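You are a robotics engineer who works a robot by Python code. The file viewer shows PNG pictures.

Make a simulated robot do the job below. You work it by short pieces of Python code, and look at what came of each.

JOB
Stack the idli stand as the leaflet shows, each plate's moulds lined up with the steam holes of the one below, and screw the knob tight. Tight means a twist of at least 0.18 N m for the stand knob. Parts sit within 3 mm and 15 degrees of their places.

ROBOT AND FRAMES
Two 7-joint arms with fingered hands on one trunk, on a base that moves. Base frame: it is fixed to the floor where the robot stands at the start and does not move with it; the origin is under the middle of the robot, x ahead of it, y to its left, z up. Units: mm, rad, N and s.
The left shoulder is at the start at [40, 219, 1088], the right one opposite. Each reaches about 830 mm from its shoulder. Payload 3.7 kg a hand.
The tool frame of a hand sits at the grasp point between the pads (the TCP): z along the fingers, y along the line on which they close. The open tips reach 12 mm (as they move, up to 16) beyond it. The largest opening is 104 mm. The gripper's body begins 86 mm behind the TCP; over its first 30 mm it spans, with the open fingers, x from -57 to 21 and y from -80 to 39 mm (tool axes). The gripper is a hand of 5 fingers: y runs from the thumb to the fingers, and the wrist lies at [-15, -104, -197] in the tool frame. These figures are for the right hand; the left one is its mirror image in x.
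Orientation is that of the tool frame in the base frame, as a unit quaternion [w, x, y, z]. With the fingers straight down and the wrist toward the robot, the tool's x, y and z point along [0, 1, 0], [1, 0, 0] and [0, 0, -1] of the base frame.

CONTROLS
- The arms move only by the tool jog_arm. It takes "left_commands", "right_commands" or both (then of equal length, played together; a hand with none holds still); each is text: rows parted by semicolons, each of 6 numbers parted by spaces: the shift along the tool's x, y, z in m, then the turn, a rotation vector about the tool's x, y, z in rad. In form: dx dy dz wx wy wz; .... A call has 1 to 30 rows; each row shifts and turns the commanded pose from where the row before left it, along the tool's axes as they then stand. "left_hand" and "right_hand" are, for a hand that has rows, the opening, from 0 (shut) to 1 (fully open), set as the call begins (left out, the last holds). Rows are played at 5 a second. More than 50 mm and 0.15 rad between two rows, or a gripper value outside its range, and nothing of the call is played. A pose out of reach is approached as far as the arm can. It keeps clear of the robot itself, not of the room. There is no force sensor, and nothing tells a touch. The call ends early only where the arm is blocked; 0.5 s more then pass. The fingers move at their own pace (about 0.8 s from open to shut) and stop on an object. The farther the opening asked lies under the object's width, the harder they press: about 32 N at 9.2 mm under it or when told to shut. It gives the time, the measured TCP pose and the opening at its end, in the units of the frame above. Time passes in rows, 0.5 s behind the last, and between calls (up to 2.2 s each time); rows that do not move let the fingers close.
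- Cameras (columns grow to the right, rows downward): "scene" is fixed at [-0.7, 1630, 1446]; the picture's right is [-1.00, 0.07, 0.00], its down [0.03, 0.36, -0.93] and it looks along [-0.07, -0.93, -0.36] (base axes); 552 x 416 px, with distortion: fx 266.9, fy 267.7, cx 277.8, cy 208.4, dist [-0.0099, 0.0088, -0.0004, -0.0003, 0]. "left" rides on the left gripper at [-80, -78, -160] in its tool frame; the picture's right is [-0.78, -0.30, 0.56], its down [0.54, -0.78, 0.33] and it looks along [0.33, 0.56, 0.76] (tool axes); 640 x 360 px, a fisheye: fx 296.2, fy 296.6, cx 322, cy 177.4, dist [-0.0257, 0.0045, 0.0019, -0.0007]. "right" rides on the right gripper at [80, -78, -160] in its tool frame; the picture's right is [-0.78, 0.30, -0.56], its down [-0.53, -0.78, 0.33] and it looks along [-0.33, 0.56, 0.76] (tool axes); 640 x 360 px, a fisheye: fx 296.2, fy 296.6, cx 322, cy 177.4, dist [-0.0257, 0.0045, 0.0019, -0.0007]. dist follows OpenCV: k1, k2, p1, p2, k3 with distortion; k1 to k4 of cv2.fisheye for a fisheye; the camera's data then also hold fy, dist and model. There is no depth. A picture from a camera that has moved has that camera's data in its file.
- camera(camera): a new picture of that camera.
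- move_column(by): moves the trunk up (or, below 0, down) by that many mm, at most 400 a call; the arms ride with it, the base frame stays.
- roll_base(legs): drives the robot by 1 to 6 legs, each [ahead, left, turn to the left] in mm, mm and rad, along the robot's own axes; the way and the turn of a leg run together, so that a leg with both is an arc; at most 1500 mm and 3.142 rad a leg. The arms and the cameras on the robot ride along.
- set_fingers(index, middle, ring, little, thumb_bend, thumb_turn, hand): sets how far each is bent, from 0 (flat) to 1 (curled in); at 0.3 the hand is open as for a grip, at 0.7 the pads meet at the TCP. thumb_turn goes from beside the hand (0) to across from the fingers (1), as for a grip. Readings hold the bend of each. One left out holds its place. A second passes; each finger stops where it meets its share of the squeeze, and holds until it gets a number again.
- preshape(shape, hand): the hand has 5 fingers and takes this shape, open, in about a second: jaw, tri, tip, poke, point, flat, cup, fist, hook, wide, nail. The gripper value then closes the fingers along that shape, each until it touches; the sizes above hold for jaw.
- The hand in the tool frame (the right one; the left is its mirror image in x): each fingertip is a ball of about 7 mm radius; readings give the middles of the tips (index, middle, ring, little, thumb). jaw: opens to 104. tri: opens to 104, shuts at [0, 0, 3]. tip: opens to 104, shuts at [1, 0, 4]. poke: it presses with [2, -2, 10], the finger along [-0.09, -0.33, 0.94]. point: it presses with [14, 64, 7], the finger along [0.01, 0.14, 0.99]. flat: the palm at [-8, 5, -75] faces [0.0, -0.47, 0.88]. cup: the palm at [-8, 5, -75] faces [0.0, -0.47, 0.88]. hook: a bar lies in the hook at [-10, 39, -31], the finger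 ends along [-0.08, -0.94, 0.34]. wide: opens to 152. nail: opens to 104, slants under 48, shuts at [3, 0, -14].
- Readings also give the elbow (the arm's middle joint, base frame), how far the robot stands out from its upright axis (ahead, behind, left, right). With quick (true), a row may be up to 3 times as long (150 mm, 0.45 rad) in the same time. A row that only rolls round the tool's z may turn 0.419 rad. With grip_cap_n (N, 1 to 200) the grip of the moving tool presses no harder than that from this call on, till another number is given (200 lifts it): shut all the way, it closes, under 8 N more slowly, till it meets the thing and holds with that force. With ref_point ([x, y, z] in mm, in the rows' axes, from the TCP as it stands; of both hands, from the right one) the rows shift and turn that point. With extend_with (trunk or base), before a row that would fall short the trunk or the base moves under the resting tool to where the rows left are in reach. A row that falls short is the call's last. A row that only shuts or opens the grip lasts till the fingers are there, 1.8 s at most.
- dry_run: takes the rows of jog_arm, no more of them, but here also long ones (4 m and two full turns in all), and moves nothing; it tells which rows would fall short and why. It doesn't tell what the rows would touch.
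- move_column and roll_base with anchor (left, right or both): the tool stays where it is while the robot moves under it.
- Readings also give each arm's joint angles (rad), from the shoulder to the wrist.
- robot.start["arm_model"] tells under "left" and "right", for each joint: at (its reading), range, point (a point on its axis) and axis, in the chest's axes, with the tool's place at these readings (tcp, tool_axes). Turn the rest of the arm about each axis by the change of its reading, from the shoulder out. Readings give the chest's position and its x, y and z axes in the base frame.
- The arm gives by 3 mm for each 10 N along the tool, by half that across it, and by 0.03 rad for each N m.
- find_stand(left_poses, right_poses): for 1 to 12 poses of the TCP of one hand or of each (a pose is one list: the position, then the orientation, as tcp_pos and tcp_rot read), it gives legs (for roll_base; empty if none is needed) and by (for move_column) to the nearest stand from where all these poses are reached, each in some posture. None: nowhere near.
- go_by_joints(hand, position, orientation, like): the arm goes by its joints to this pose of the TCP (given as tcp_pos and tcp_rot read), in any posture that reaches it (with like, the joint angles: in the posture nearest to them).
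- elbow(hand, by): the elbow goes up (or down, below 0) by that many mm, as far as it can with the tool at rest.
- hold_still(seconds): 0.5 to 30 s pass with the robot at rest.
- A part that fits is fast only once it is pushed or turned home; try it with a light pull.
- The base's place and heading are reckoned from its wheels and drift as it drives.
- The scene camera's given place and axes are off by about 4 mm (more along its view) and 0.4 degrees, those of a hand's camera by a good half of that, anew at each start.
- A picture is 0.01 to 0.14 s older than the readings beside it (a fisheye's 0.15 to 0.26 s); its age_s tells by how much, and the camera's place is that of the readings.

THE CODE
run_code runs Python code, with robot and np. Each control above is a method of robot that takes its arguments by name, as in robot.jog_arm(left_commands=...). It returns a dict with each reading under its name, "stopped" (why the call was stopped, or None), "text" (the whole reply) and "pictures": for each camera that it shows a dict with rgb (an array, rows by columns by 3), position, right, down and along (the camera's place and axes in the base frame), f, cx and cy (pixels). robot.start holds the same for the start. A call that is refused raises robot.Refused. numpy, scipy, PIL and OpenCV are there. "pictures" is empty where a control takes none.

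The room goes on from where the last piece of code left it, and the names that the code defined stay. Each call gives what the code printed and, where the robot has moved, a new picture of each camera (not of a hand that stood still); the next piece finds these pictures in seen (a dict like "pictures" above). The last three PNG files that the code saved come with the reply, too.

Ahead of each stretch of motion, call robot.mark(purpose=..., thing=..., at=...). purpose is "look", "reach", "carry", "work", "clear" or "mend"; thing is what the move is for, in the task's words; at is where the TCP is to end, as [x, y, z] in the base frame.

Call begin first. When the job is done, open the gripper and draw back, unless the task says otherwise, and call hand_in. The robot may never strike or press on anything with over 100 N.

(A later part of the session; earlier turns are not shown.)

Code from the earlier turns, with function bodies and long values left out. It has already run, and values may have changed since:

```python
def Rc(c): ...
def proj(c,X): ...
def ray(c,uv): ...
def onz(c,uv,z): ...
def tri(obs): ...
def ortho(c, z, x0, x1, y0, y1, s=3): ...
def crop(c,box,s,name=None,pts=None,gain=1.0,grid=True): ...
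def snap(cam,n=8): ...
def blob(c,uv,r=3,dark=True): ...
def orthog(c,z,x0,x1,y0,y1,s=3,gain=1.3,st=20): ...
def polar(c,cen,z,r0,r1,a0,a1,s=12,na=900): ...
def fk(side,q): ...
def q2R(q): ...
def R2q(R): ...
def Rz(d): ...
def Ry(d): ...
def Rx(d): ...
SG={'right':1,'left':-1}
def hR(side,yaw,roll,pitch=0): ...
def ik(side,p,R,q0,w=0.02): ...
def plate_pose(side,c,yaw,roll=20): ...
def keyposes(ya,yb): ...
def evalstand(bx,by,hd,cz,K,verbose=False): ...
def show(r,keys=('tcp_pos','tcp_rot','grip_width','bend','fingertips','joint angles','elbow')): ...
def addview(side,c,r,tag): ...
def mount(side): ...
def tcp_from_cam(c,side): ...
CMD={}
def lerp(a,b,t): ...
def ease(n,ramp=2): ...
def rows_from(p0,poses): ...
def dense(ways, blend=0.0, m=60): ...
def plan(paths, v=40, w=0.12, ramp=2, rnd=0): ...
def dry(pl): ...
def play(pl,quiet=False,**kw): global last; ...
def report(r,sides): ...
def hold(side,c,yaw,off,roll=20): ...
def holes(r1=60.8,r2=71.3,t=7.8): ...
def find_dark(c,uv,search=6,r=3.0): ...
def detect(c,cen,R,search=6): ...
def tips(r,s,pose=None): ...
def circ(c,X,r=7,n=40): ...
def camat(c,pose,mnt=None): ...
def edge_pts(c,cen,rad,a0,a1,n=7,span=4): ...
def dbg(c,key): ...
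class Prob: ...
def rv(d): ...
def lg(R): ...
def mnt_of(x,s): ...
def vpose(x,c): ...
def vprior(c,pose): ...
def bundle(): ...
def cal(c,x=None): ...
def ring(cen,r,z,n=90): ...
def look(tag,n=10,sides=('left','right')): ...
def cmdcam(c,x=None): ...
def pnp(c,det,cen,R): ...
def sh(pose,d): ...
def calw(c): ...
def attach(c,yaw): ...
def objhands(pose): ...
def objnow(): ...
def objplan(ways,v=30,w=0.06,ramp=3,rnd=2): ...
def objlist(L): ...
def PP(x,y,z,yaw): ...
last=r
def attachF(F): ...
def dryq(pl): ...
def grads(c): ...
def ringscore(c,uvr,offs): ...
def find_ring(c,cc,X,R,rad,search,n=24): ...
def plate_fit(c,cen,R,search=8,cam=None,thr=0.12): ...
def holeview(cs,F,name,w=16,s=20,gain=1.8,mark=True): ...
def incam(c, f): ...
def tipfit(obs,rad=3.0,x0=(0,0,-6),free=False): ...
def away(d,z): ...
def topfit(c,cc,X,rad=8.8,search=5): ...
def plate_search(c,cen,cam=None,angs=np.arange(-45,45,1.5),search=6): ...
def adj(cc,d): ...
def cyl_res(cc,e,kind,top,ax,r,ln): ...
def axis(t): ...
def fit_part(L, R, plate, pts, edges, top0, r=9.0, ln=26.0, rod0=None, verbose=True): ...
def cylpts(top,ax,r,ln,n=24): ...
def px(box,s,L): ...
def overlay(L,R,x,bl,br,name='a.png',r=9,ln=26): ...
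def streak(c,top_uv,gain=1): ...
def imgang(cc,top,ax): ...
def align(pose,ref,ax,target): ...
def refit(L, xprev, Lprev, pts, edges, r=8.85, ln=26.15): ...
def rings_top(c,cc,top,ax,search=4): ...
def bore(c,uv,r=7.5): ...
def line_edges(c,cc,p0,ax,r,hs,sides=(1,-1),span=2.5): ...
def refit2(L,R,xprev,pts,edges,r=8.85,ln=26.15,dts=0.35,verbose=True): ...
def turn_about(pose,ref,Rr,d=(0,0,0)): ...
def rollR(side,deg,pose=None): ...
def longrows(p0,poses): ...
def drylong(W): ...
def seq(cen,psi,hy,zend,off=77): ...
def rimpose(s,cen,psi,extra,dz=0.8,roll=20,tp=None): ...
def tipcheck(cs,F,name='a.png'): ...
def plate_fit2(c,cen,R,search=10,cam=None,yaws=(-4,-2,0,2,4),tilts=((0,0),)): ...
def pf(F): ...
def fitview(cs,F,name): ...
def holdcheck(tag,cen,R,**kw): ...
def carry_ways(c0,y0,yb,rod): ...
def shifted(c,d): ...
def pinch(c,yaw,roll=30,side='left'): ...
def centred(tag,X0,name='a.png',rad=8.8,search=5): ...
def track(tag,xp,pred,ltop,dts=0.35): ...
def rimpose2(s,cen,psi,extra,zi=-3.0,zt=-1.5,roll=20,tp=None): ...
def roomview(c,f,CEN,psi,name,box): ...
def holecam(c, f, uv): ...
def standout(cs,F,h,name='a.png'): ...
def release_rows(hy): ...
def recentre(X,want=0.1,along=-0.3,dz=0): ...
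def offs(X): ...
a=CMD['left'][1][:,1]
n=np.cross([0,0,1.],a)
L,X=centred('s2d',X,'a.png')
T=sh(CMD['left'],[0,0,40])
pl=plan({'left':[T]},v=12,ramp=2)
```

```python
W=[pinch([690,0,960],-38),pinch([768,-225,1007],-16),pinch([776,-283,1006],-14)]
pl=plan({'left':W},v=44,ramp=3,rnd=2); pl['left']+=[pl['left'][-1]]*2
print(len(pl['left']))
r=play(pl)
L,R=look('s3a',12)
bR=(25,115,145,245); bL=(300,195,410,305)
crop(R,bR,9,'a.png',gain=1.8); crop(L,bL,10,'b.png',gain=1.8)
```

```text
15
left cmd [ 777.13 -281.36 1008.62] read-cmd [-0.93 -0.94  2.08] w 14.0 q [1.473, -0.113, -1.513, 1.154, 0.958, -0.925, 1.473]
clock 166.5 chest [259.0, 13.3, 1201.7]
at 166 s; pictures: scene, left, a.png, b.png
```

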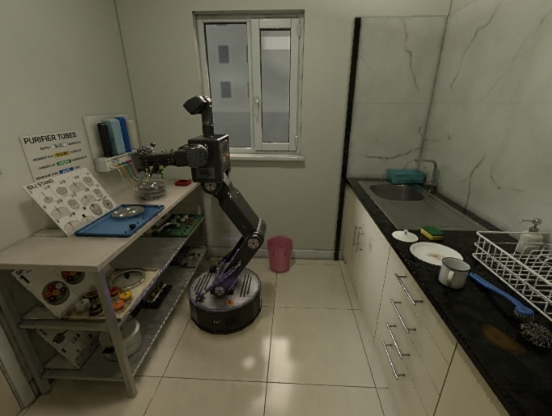

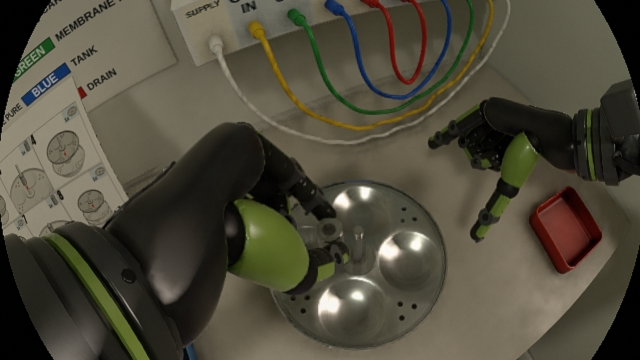

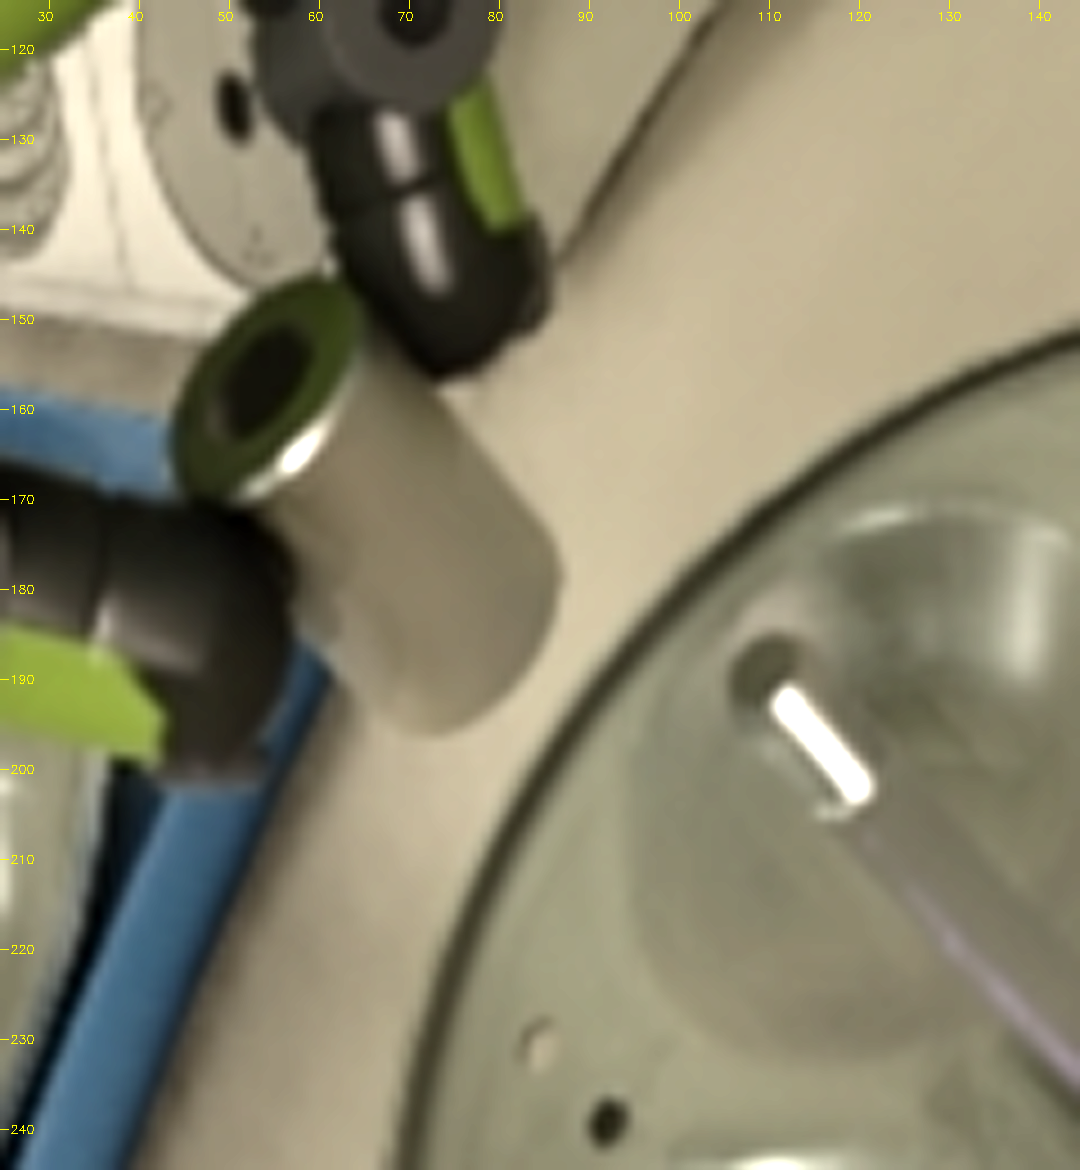

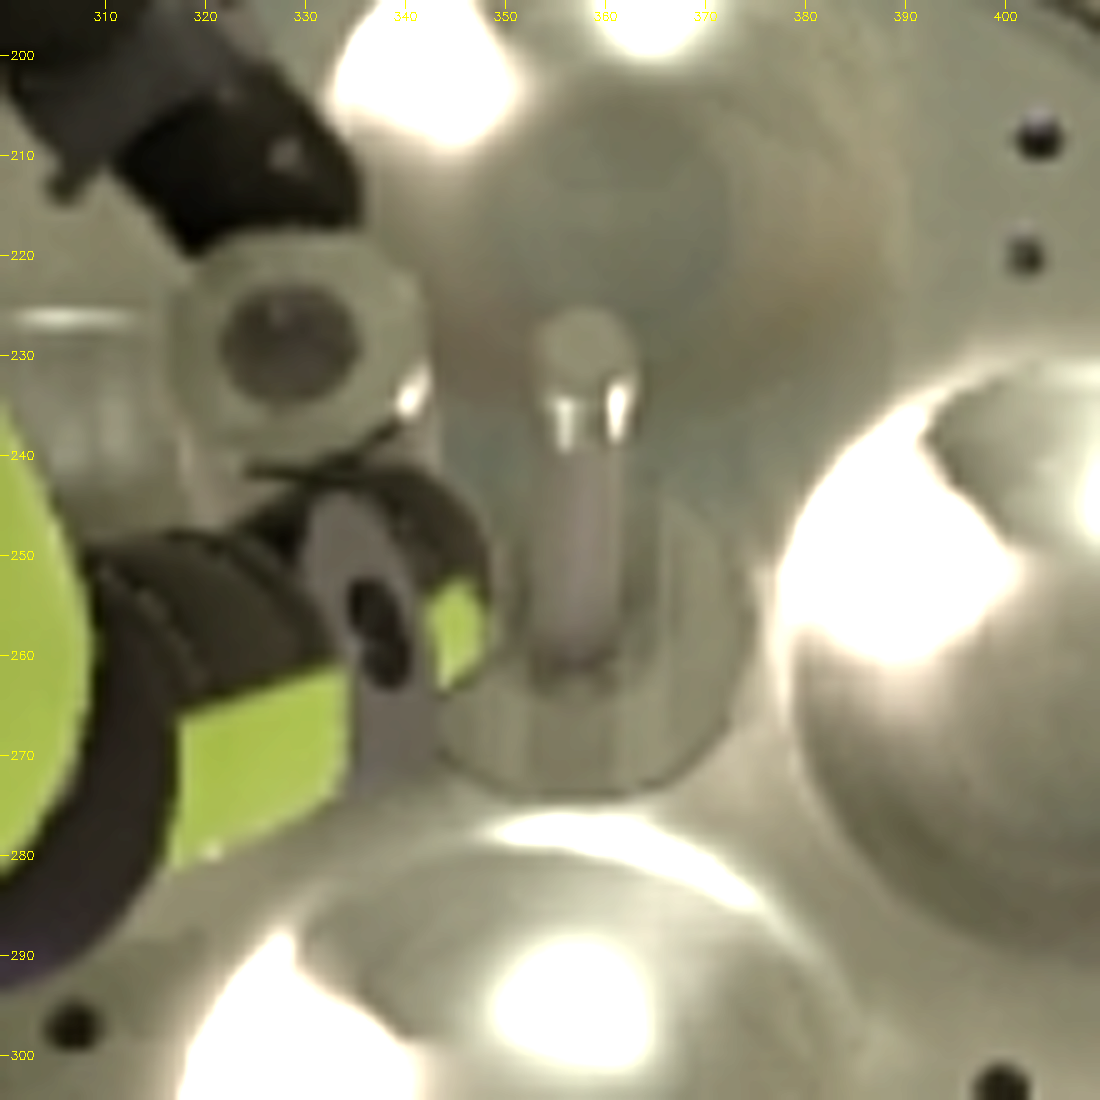

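```python
pts=[('left','top',px(bL,10,[(289,343)])[0]),('left','rod',px(bL,10,[(586,349)])[0]),('right','top',px(bR,9,[(266,380)])[0]),('right','rod',px(bR,9,[(763,666)])[0])]
edges=[('right','side',px(bR,9,[(457,408),(492,452),(527,497),(305,640),(335,680)])),('right','bot',px(bR,9,[(561,585),(548,645),(510,697),(465,728),(425,736)]))]
x=fit_part(L,R,(np.array([776,-306,908.]),6.7),pts,edges,np.array([776,-283,1009.]),r=8.85,ln=26.15)
overlay(L,R,x,bL,(25,125,145,235))
```

```text
left top [ 0.03 -0.03]
left rod [-0.12 -0.37]
right top [-0.02  0.02]
right rod [-0.13  0.32]
right side [0.03 0.15 0.19 0.1  0.44]
right bot [-0.17  0.18  0.12 -0.03 -0.22]
dr [ 2.47  1.02 -2.89 -0.15 -0.03 -0.1 ] [1.   1.05 0.7  0.25 0.22 0.24]
dl [-0.   -0.    0.    0.02 -0.1  -0.08] [0.   0.   0.   0.2  0.2  0.24]
pl [ 777.55 -305.77  906.84    6.77] [1.02 1.04 0.47 0.24]
pt [-0.46  0.3 ] [0.25 0.27]
rod [ 777.66 -305.82  978.28] [0.88 0.9  0.58]
top [ 777.06 -281.81 1010.44] [0.74 0.74 0.53]
tilt [ 0.97 -0.02] [1.29 2.04]
ln [26.13] [0.48]
r [9.06] [0.13]
bottom [ 776.62 -281.8   984.32] rod-bottom [  1.04 -24.02  -6.03] tilt [ 0.97 -0.02]
at 166 s; pictures: a.png
```

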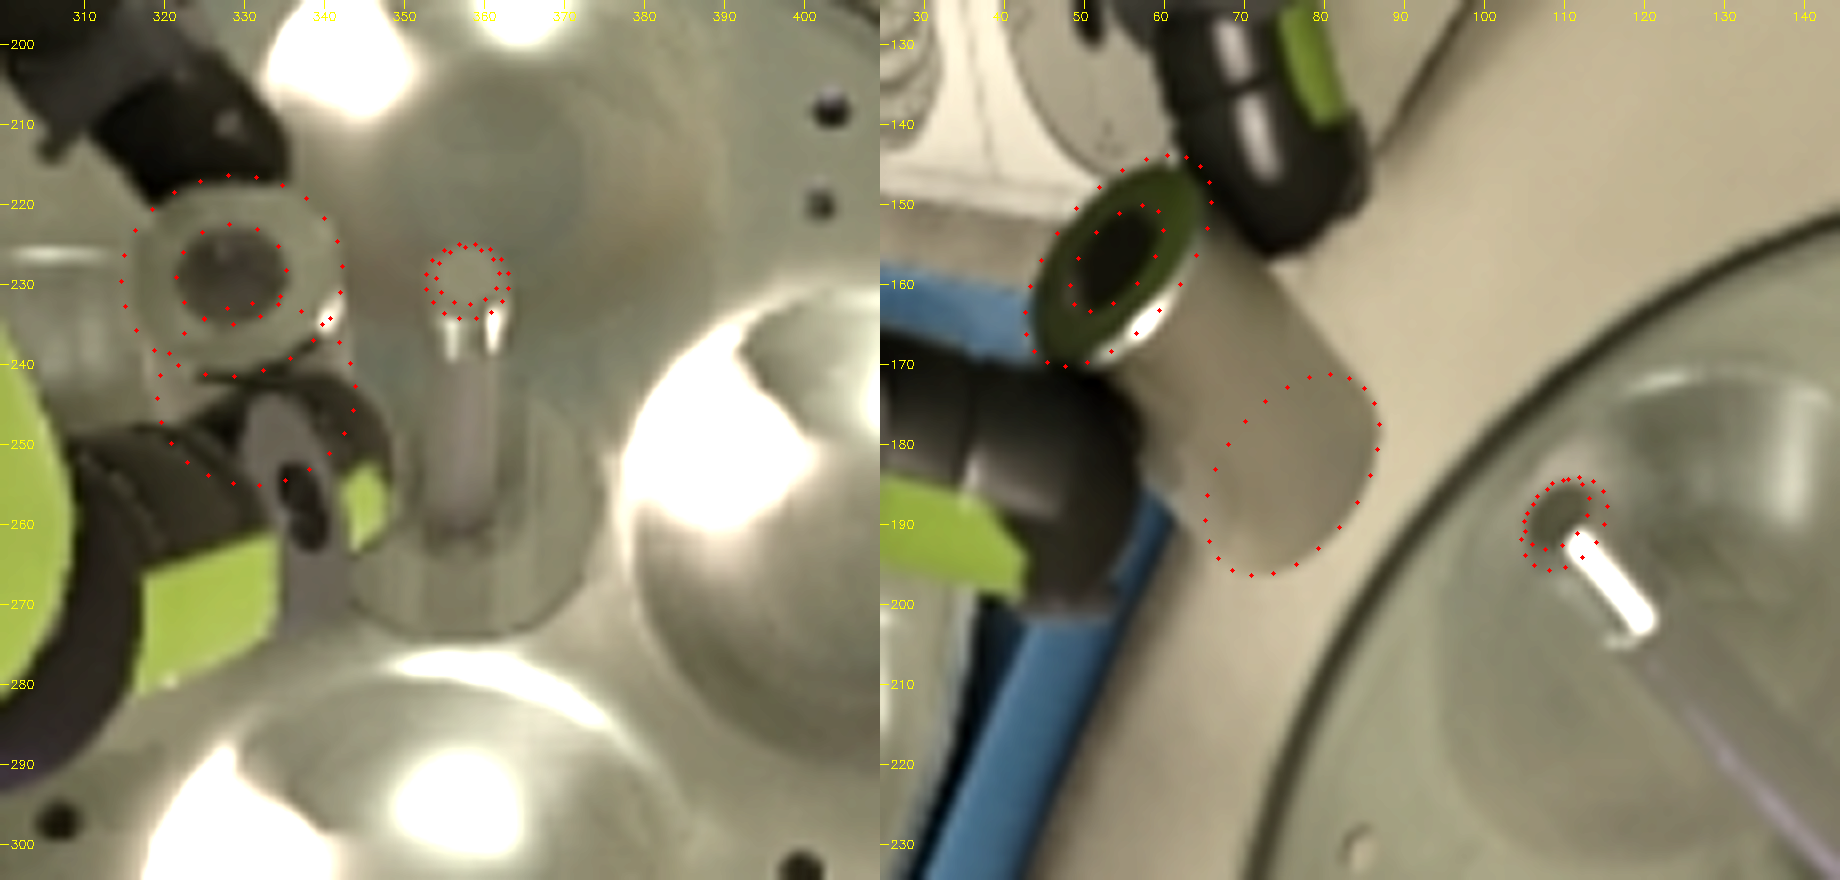

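```python
T=align(CMD['left'],x['bot'],axis(x['tilt']*0.6),x['rod']+[0,0,2.5])
pred=x['rod']+[0,0,2.5+26.15]
pl=plan({'left':[T]},v=10,ramp=2); pl['left']+=[T]*3
r=play(pl)
L,R,x2=track('s3b',x,pred,px(bL,10,[(289,343)])[0])
```

```text
left cmd [ 777.92 -305.38 1005.09] read-cmd [-0.32 -1.92  2.51] w 13.9 q [1.459, -0.197, -1.508, 1.035, 0.953, -0.895, 1.443]
clock 167.9 chest [259.0, 13.0, 1201.7]
pred [ 86.06 159.24] seen [ 86.56 157.2 ]
{'left': 10, 'right': 9} dl [ 1.54  0.41 -0.28 -0.13  0.14  0.12] dr [ 0.6   0.6  -0.11 -0.06  0.17 -0.06] dt [0.02 0.08 0.26]
rod-bottom [-1.13 -0.21 -2.34] tilt [0.53 0.12]
at 168 s; pictures: scene, left, a.png
```

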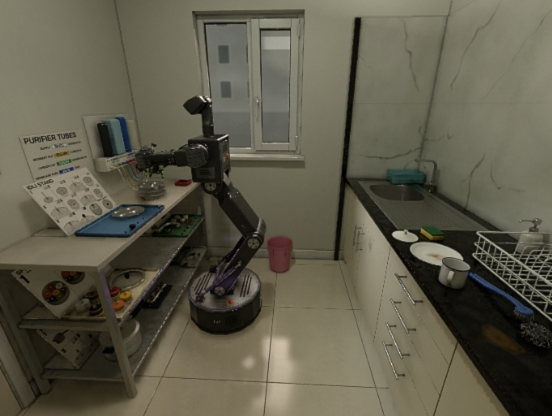

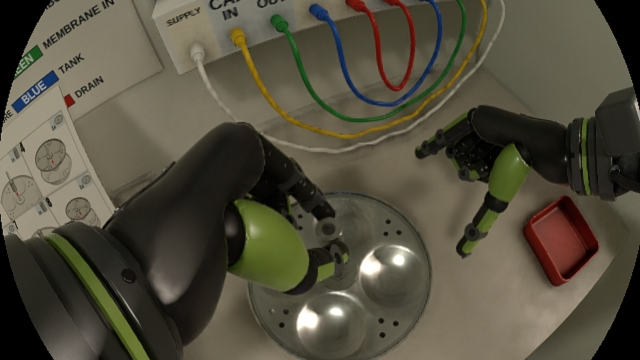

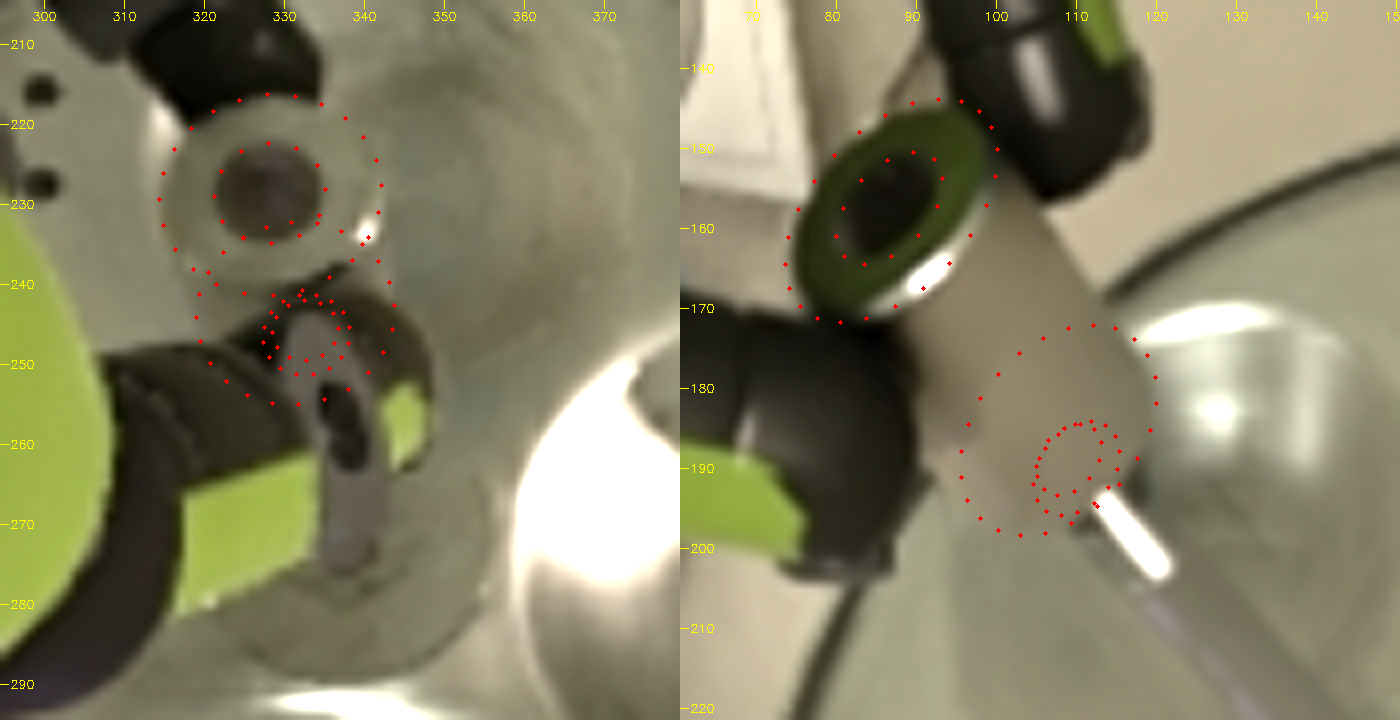

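```python
d=x2['rod']-x2['bot']; c=np.r_[d[:2]*0.9,0]
T0=sh(CMD['left'],c)
rows=[T0,T0,sh(T0,[0,0,-2.5]),sh(T0,[0,0,-6]),sh(T0,[0,0,-11]),sh(T0,[0,0,-15.5])]; rows+=[rows[-1]]*2
r=play({'left':rows})
pred=x2['top']+c+[0,0,-15.5]
L,R,x3=track('s3c',x2,pred,np.array([328.2,228.5]))
```

```text
left cmd [ 776.91 -305.56  989.59] read-cmd [-1.31 -1.14  1.91] w 13.9 q [1.429, -0.199, -1.52, 1.033, 0.923, -0.878, 1.457]
clock 169.6 chest [259.0, 12.9, 1201.7]
pred [ 99.16 175.93] seen [ 98.85 177.54]
{'left': 9, 'right': 9} dl [-0.24  0.64 -0.89 -0.12 -0.    0.01] dr [ 0.76  0.25  0.18 -0.05  0.19 -0.  ] dt [-0.02  0.05  0.1 ]
rod-bottom [ 0.14 -0.32 13.89] tilt [0.53 0.24]
at 170 s; pictures: scene, left, a.png
```

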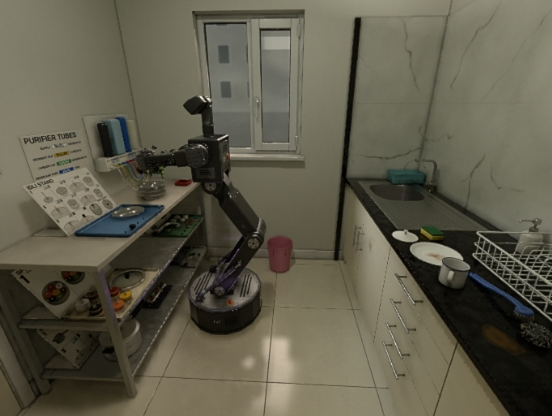

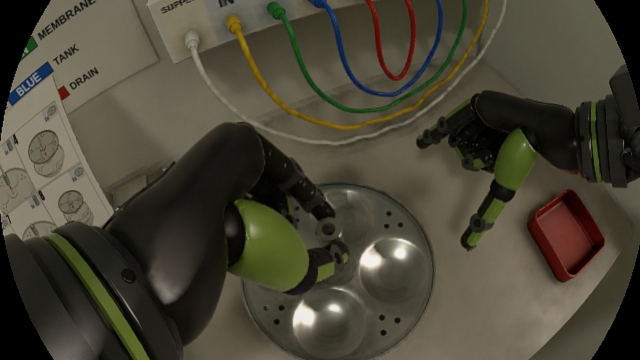

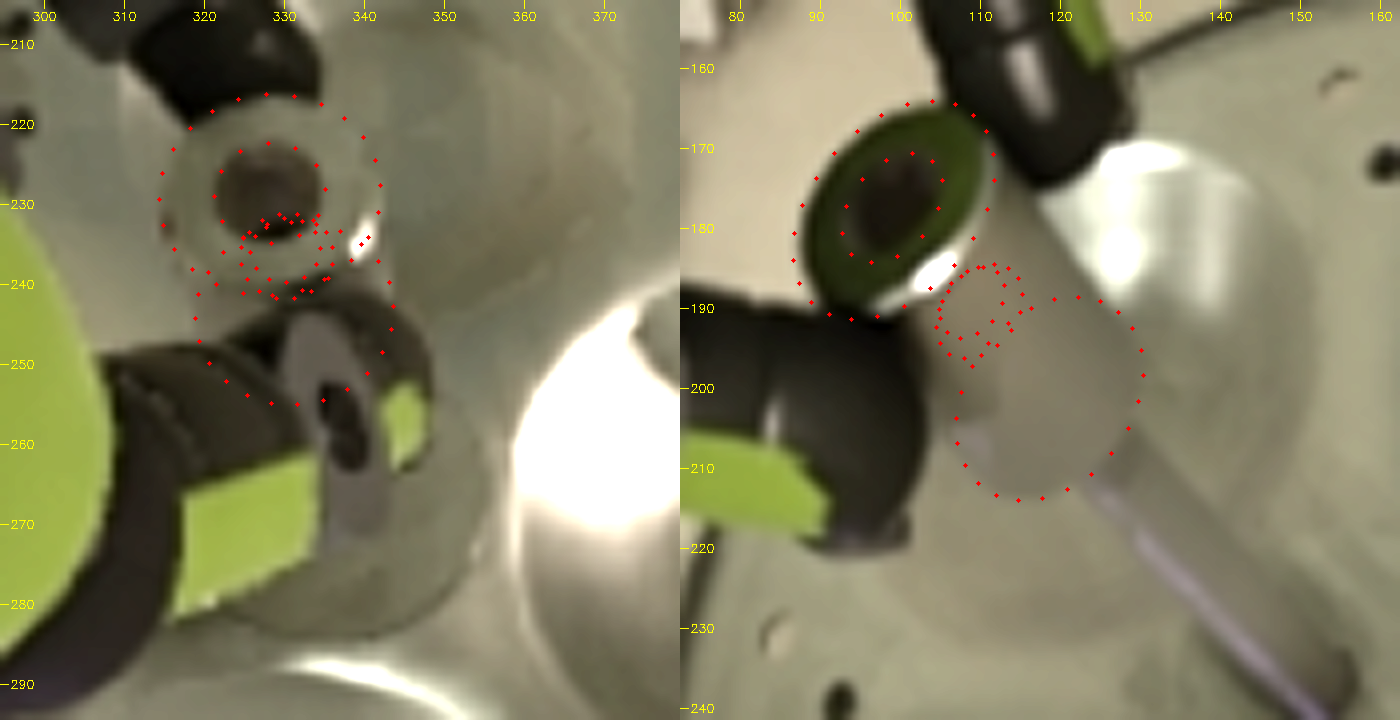

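```python
drop=x3['bot'][2]-(x3['pl'][2]+2)-0.3; print(drop)
d=x3['rod']-x3['bot']
T=sh(CMD['left'],[d[0]*.5,d[1]*.5,-drop])
pl=plan({'left':[T]},v=11,ramp=3); pl['left']+=[T]*1
r=play(pl)
L,R=look('s3d',10)
cl=x3['C']['left']
crop(R,(60,150,220,310),7,'a.png',gain=1.8,pts=proj(x3['C']['right'],cylpts(np.r_[x3['rod'][:2],x3['pl'][2]+2+26.15],np.array([0,0,1.]),9,26.15)))
crop(L,(280,170,390,290),8,'b.png',gain=1.8)
```

```text
55.25892948451117
left cmd [ 776.98 -305.72  934.34] read-cmd [ 0.12 -1.18  2.36] w 13.9 q [1.339, -0.216, -1.581, 0.969, 0.855, -0.782, 1.478]
clock 171.7 chest [258.8, 15.1, 1202.6]
at 172 s; pictures: scene, left, a.png, b.png
```

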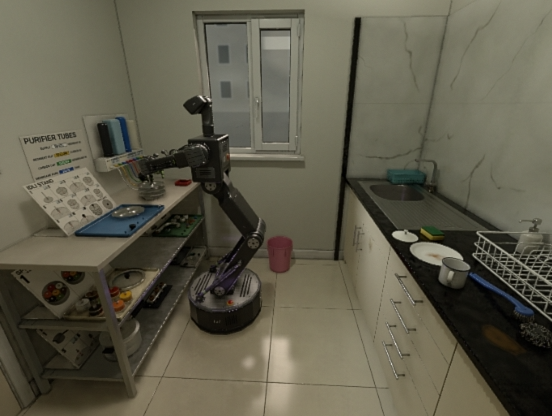

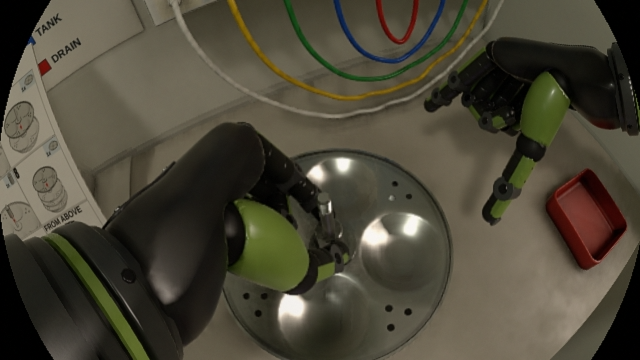

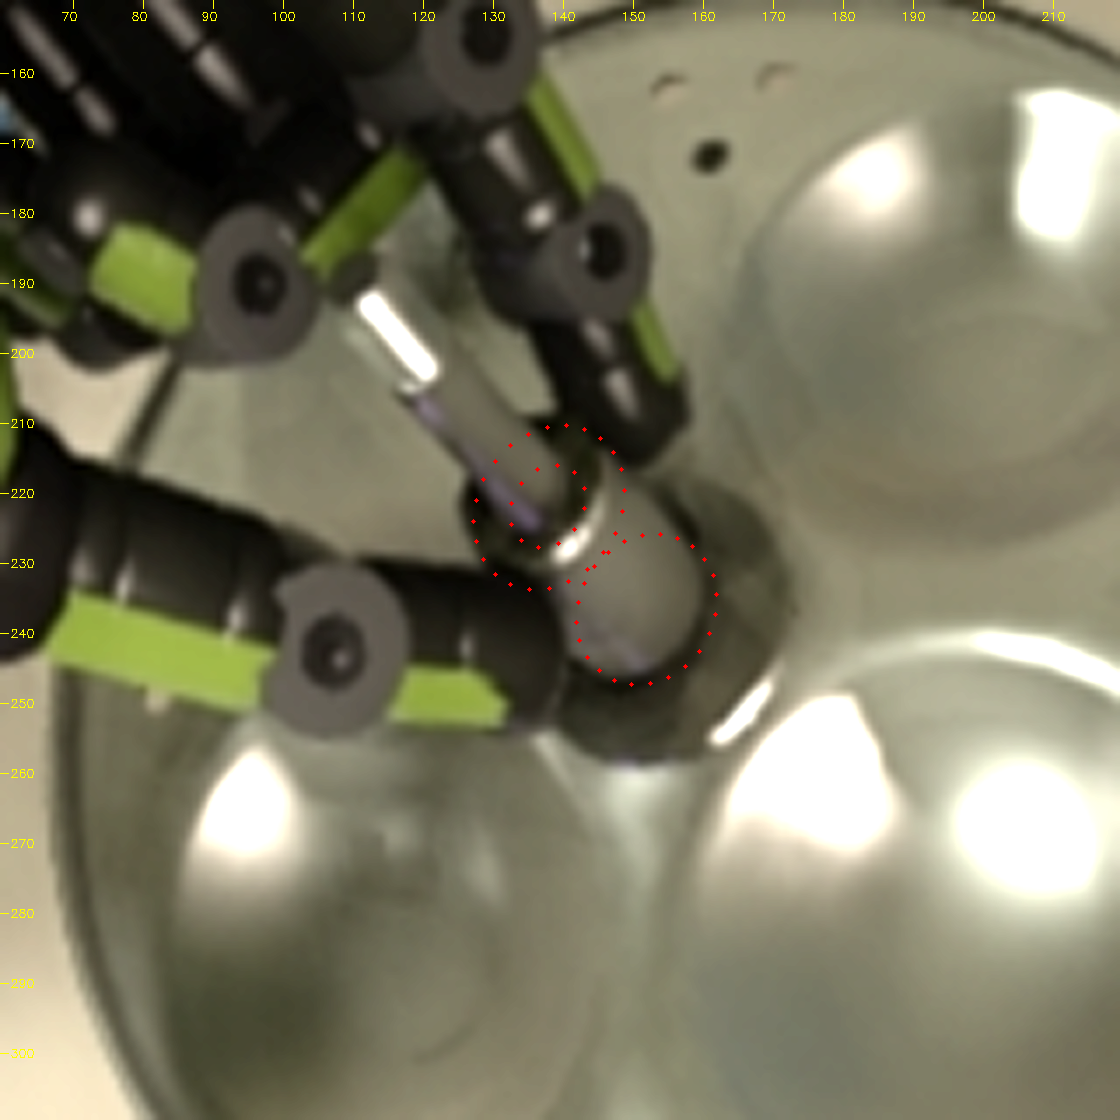

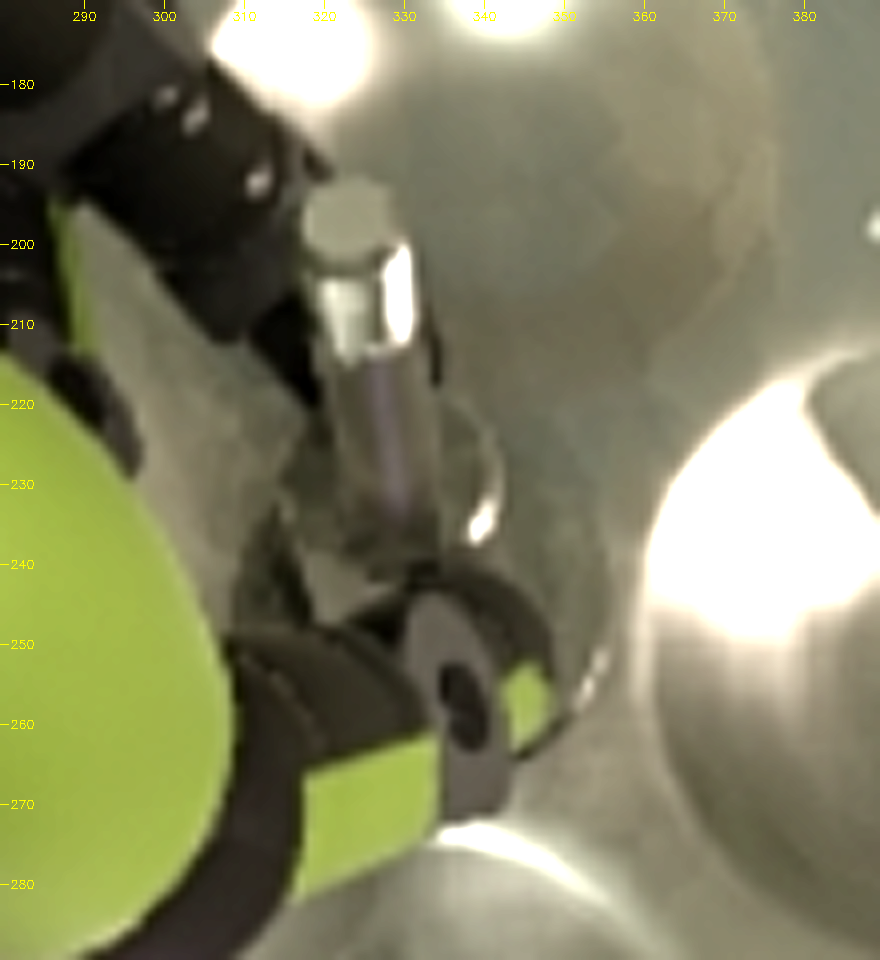

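```python
cen4=np.array([800,36,836.]); psi=-12
L0=CMD['left']
rel=[sh(L0,d) for d in ([0,0,-.8],[0,1,0],[2,14,8],[5,42,24])]
R0=CMD['right']
relR=[R0,sh(R0,[0,0,4]),sh(R0,[0,0,18]),sh(R0,[0,2,42])]
HV={s:hold(s,cen4+[0,0,27],psi,85) for s in SG}
print(HV['left'][0],HV['right'][0])
save=dict(CMD); CMD['left']=rel[-1]; CMD['right']=relR[-1]
WL=[(np.array([785,-195,985.]),hR('left',-14,27)),(np.array([792,-70,985.]),hR('left',-13,24)),(np.array([802,50,960.]),hR('left',-12,22)),sh(HV['left'],[0,0,55]),HV['left']]
WR=[(np.array([776,-410,1014.]),hR('right',-19,28)),(np.array([778,-300,1016.]),hR('right',-17,25)),(np.array([780,-170,1005.]),hR('right',-15,22)),sh(HV['right'],[0,-8,60]),HV['right']]
pl=plan({'left':WL,'right':WR},v=46,ramp=3,rnd=1)
CMD.update(save)
full={'left':rel+pl['left']+[HV['left']]*2,'right':relR+pl['right']+[HV['right']]*2}
print(len(full['left'])); 
for a_,b_ in zip(full['left'],full['right']): print(a_[0].round(0),b_[0].round(0))
print(dryq(full))
```

```text
[818.81 119.67 865.07] [783.15 -48.09 865.07]
21
[ 777. -306.  934.] [ 775. -432.  935.]
[ 777. -305.  934.] [ 775. -432.  939.]
[ 779. -292.  942.] [ 775. -432.  953.]
[ 782. -264.  958.] [ 775. -430.  977.]
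[ 783. -251.  963.] [ 775. -426.  984.]
[ 783. -230.  971.] [ 775. -420.  995.]
[ 785. -199.  980.] [ 776. -406. 1007.]
[ 787. -158.  984.] [ 777. -377. 1014.]
[ 790. -115.  985.] [ 777. -339. 1015.]
[792. -71. 983.] [ 778. -299. 1015.]
[795. -30. 977.] [ 779. -257. 1012.]
[799.  10. 968.] [ 779. -213. 1008.]
[803.  46. 959.] [ 780. -171.  999.]
[807.  73. 947.] [ 781. -133.  979.]
[813.  95. 934.] [782. -97. 954.]
[817. 112. 918.] [783. -68. 927.]
[819. 119. 897.] [783. -54. 900.]
[819. 120. 878.] [783. -50. 879.]
[819. 120. 865.] [783. -48. 865.]
[819. 120. 865.] [783. -48. 865.]
[819. 120. 865.] [783. -48. 865.]
every row is in reach
at 172 s; pictures: scene
```

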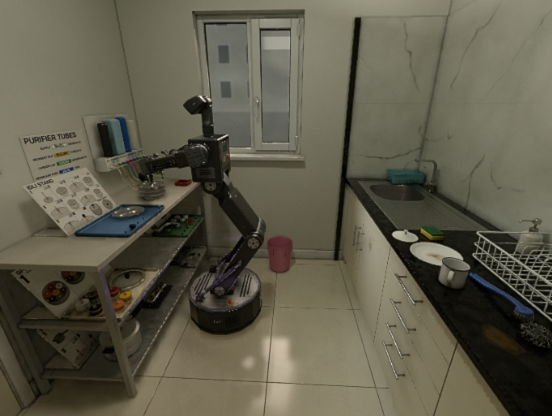

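```python
for s in full: full[s].pop(4)
robot.mark(purpose='clear',thing='spacer',at=[782,-264,958])
r=play({s:full[s][:4] for s in full},left_hand=0.95,right_hand=0.95,grip_cap_n=200,quiet=True)
robot.mark(purpose='reach',thing='plate',at=[819,120,838])
r=play({s:full[s][4:] for s in full})
L,R=look('p4a',8)
F=[plate_search(c,cen4) for c in (L,R)]; pf(F)
```

```text
left cmd [818.81 119.67 865.07] read-cmd [ 1.09 -2.97  1.83] w 95.1 q [1.29, 0.883, -1.674, 1.679, 0.984, -0.607, 1.091]
right cmd [783.15 -48.09 865.07] read-cmd [-1.45 -2.21  1.83] w 93.5 q [1.229, 0.476, -1.62, 1.714, -2.571, 1.045, -1.428]
clock 182.8 chest [259.3, 17.0, 1199.1]
[800.34  38.07 835.26] [  0.23   0.07 -42.27] 0.08 [0, 1, 2, 3, 4, 5, 6, 7, 8, 9, 10, 11]
[801.22  35.89 836.41] [  0.11   0.07 -42.57] 0.08 [0, 1, 2, 3, 4, 5, 6, 7, 8, 9, 10, 11]
at 183 s; pictures: scene, right, left
```

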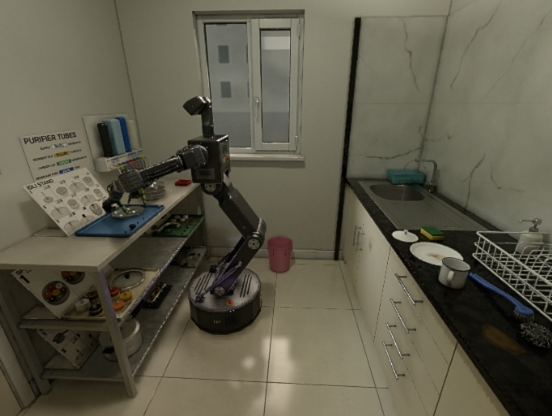

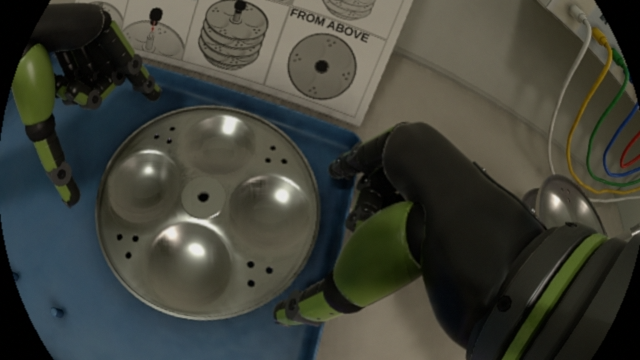

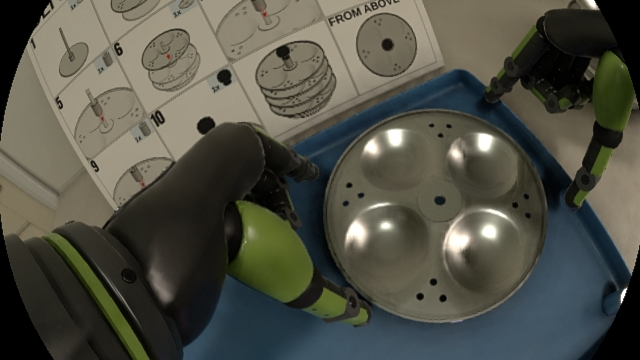

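```python
CEN={'left':F[0][0],'right':F[1][0]}
roomview(L,F[0],CEN,psi,'a.png',(680,920,-110,170))
roomview(R,F[1],CEN,psi,'b.png',(680,920,-110,170))
for s in SG:
    p,RR=rimpose2(s,CEN[s],psi,4); print(s,p,lg(RR)); print(p+np.array(last[s+'_fingertips'])@RR.T)
```

```text
right [784.92 -47.54 837.48] [-128.92 -104.39  -22.7 ]
[[838.04 -57.33 833.41]
 [775.8  -70.86 879.04]
 [768.56 -87.12 881.86]
 [766.09 -99.23 882.47]
 [729.6  -34.61 834.95]]
left [820.92 121.15 835.89] [128.95 104.43 -22.78]
[[870.94 109.28 832.24]
 [821.28 144.33 877.63]
 [822.61 164.05 879.66]
 [825.35 176.45 881.21]
 [764.92 132.34 833.74]]
at 183 s; pictures: a.png, b.png
```

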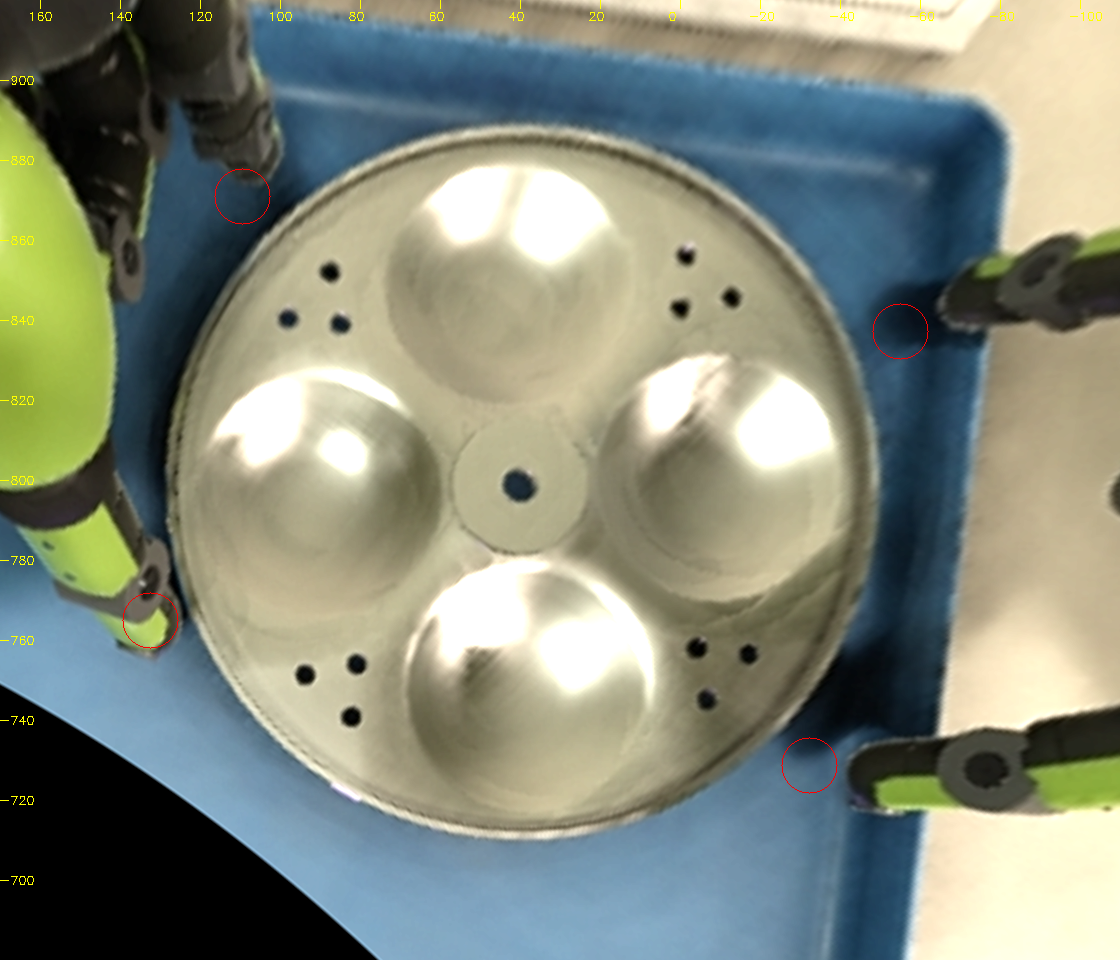

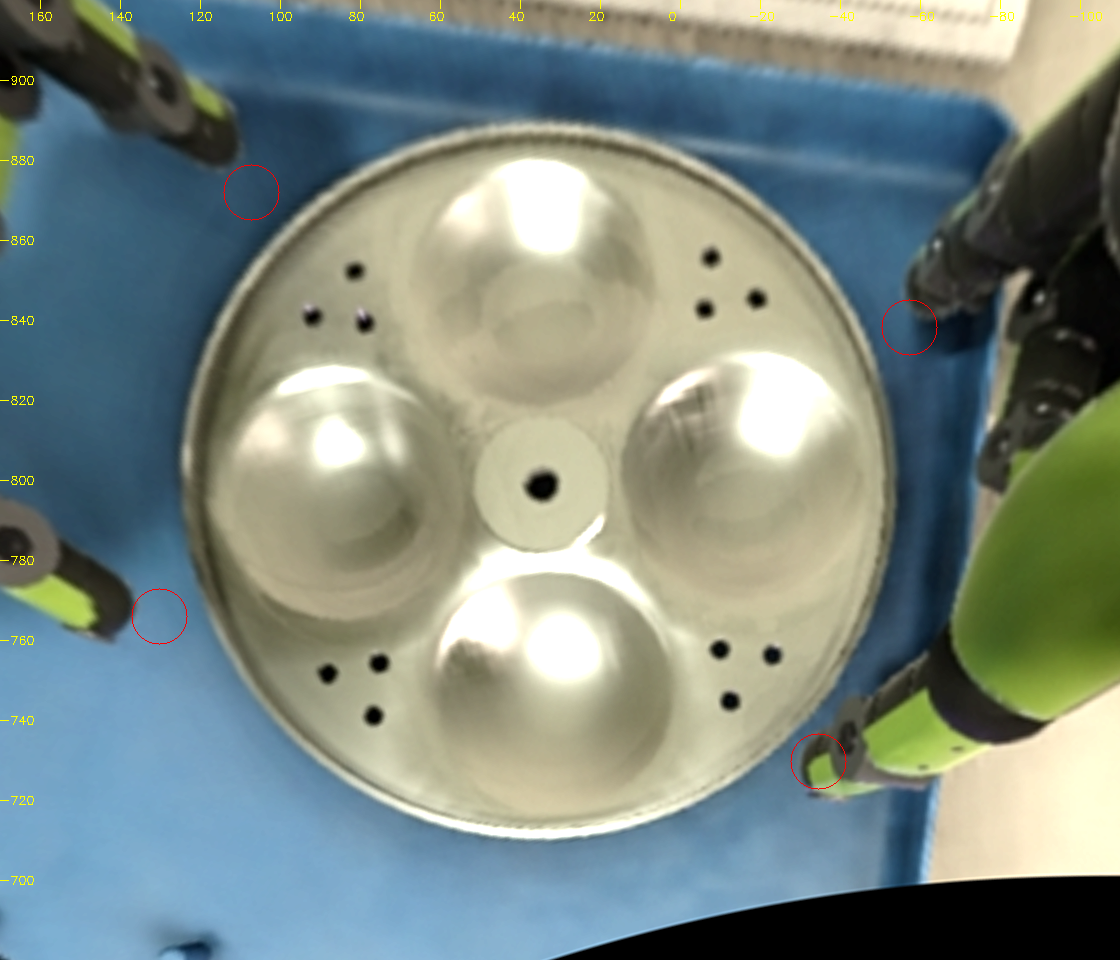

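```python
T={s:rimpose2(s,CEN[s],psi,4 if s=='left' else 3.5) for s in SG}
pl=plan({s:[sh(T[s],[0,0,12]),T[s]] for s in SG},v=9,ramp=2,rnd=1)
for s in SG: pl[s]+=[T[s]]*2
r=play(pl)
L,R=look('p4b',8)
F=[plate_fit(c,CEN[c['side']],f[1],5) for c,f in zip((L,R),F)]; pf(F)
tipcheck((L,R),F)
```

```text
right cmd [785.02 -47.05 837.48] read-cmd [-0.12 -1.85  0.02] w 93.5 q [1.18, 0.45, -1.637, 1.649, -2.621, 0.995, -1.417]
left cmd [820.92 121.15 835.89] read-cmd [ 2.08 -1.45  0.91] w 95.1 q [1.232, 0.855, -1.676, 1.613, 0.953, -0.552, 1.082]
clock 184.5 chest [259.3, 17.1, 1199.1]
[798.91  38.05 834.08] [  0.27   0.1  -42.28] 0.07 [0, 1, 2, 3, 4, 5, 6, 7, 8, 9, 10, 11]
[800.07  36.65 836.67] [  0.14  -0.03 -42.54] 0.11 [0, 1, 2, 3, 4, 5, 6, 7, 8, 9, 10, 11]
left 0 r 101.3 z -1.8
left 4 r 100.2 z -0.3
right 0 r 100.9 z -3.3
right 4 r 99.8 z -1.7
at 185 s; pictures: scene, right, left, a.png
```

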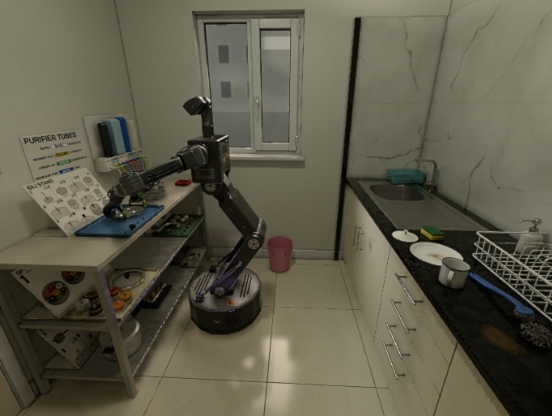

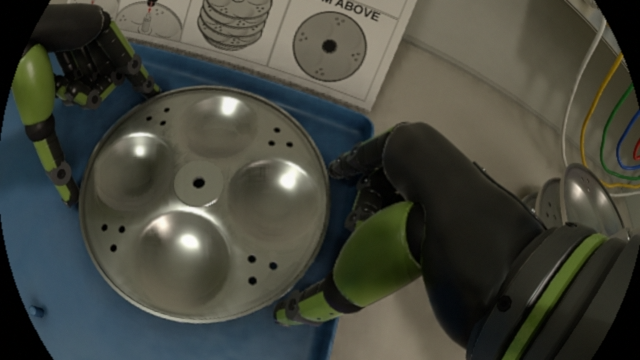

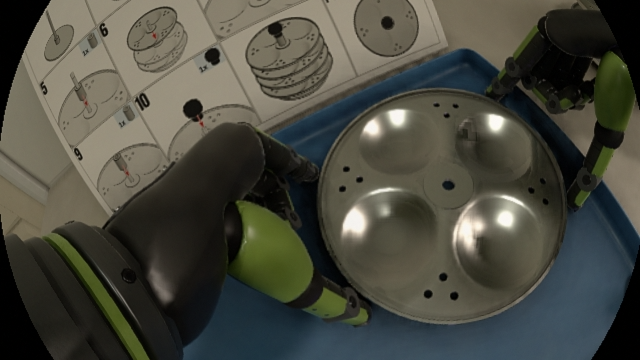

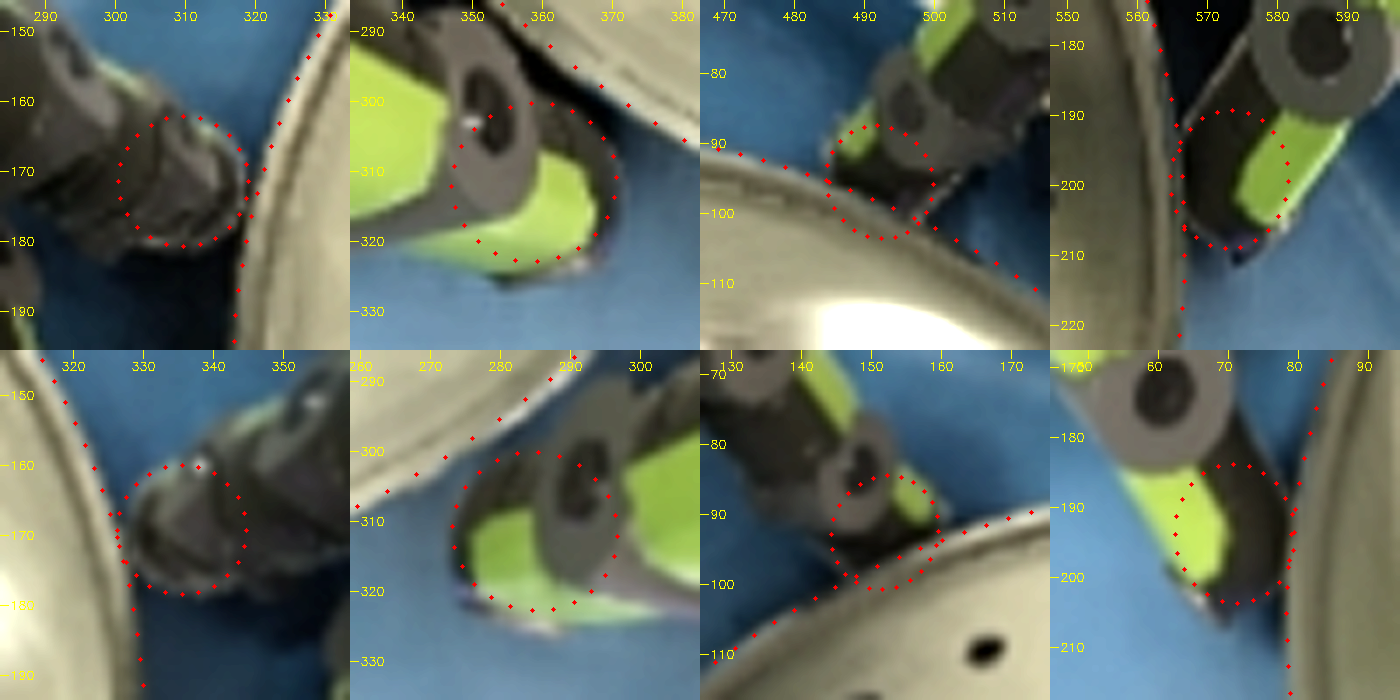

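```python
CEN={'left':F[0][0]+[0,0,0.2],'right':F[1][0]}
rows={s:[rimpose2(s,CEN[s],psi,e) for e in (2.2,0.5,-1.5,-3,-4)] for s in SG}
r=play(rows)
L,R=look('p4c',8)
F=[plate_fit(c,CEN[c['side']],f[1],6) for c,f in zip((L,R),F)]; pf(F)
tipcheck((L,R),F)
```

```text
right cmd [785.43 -38.96 837.74] read-cmd [ 0.47 -1.14  0.76] w 93.5 q [1.18, 0.429, -1.637, 1.641, -2.625, 1.009, -1.41]
left cmd [817.82 113.3  834.91] read-cmd [ 2.18 -1.3  -0.21] w 95.1 q [1.218, 0.845, -1.663, 1.627, 0.915, -0.569, 1.119]
clock 186.0 chest [259.3, 17.0, 1199.1]
[799.55  37.44 834.92] [  0.32  -0.04 -42.3 ] 0.1 [0, 1, 2, 3, 4, 5, 6, 7, 8, 9, 10, 11]
[800.12  36.98 837.17] [  0.14   0.02 -42.54] 0.07 [0, 1, 2, 3, 4, 5, 6, 7, 8, 9, 10, 11]
left 0 r 93.6 z -3.6
left 4 r 94.9 z -2.3
right 0 r 94.0 z -3.5
right 4 r 94.2 z -2.0
at 186 s; pictures: scene, right, left, a.png
```

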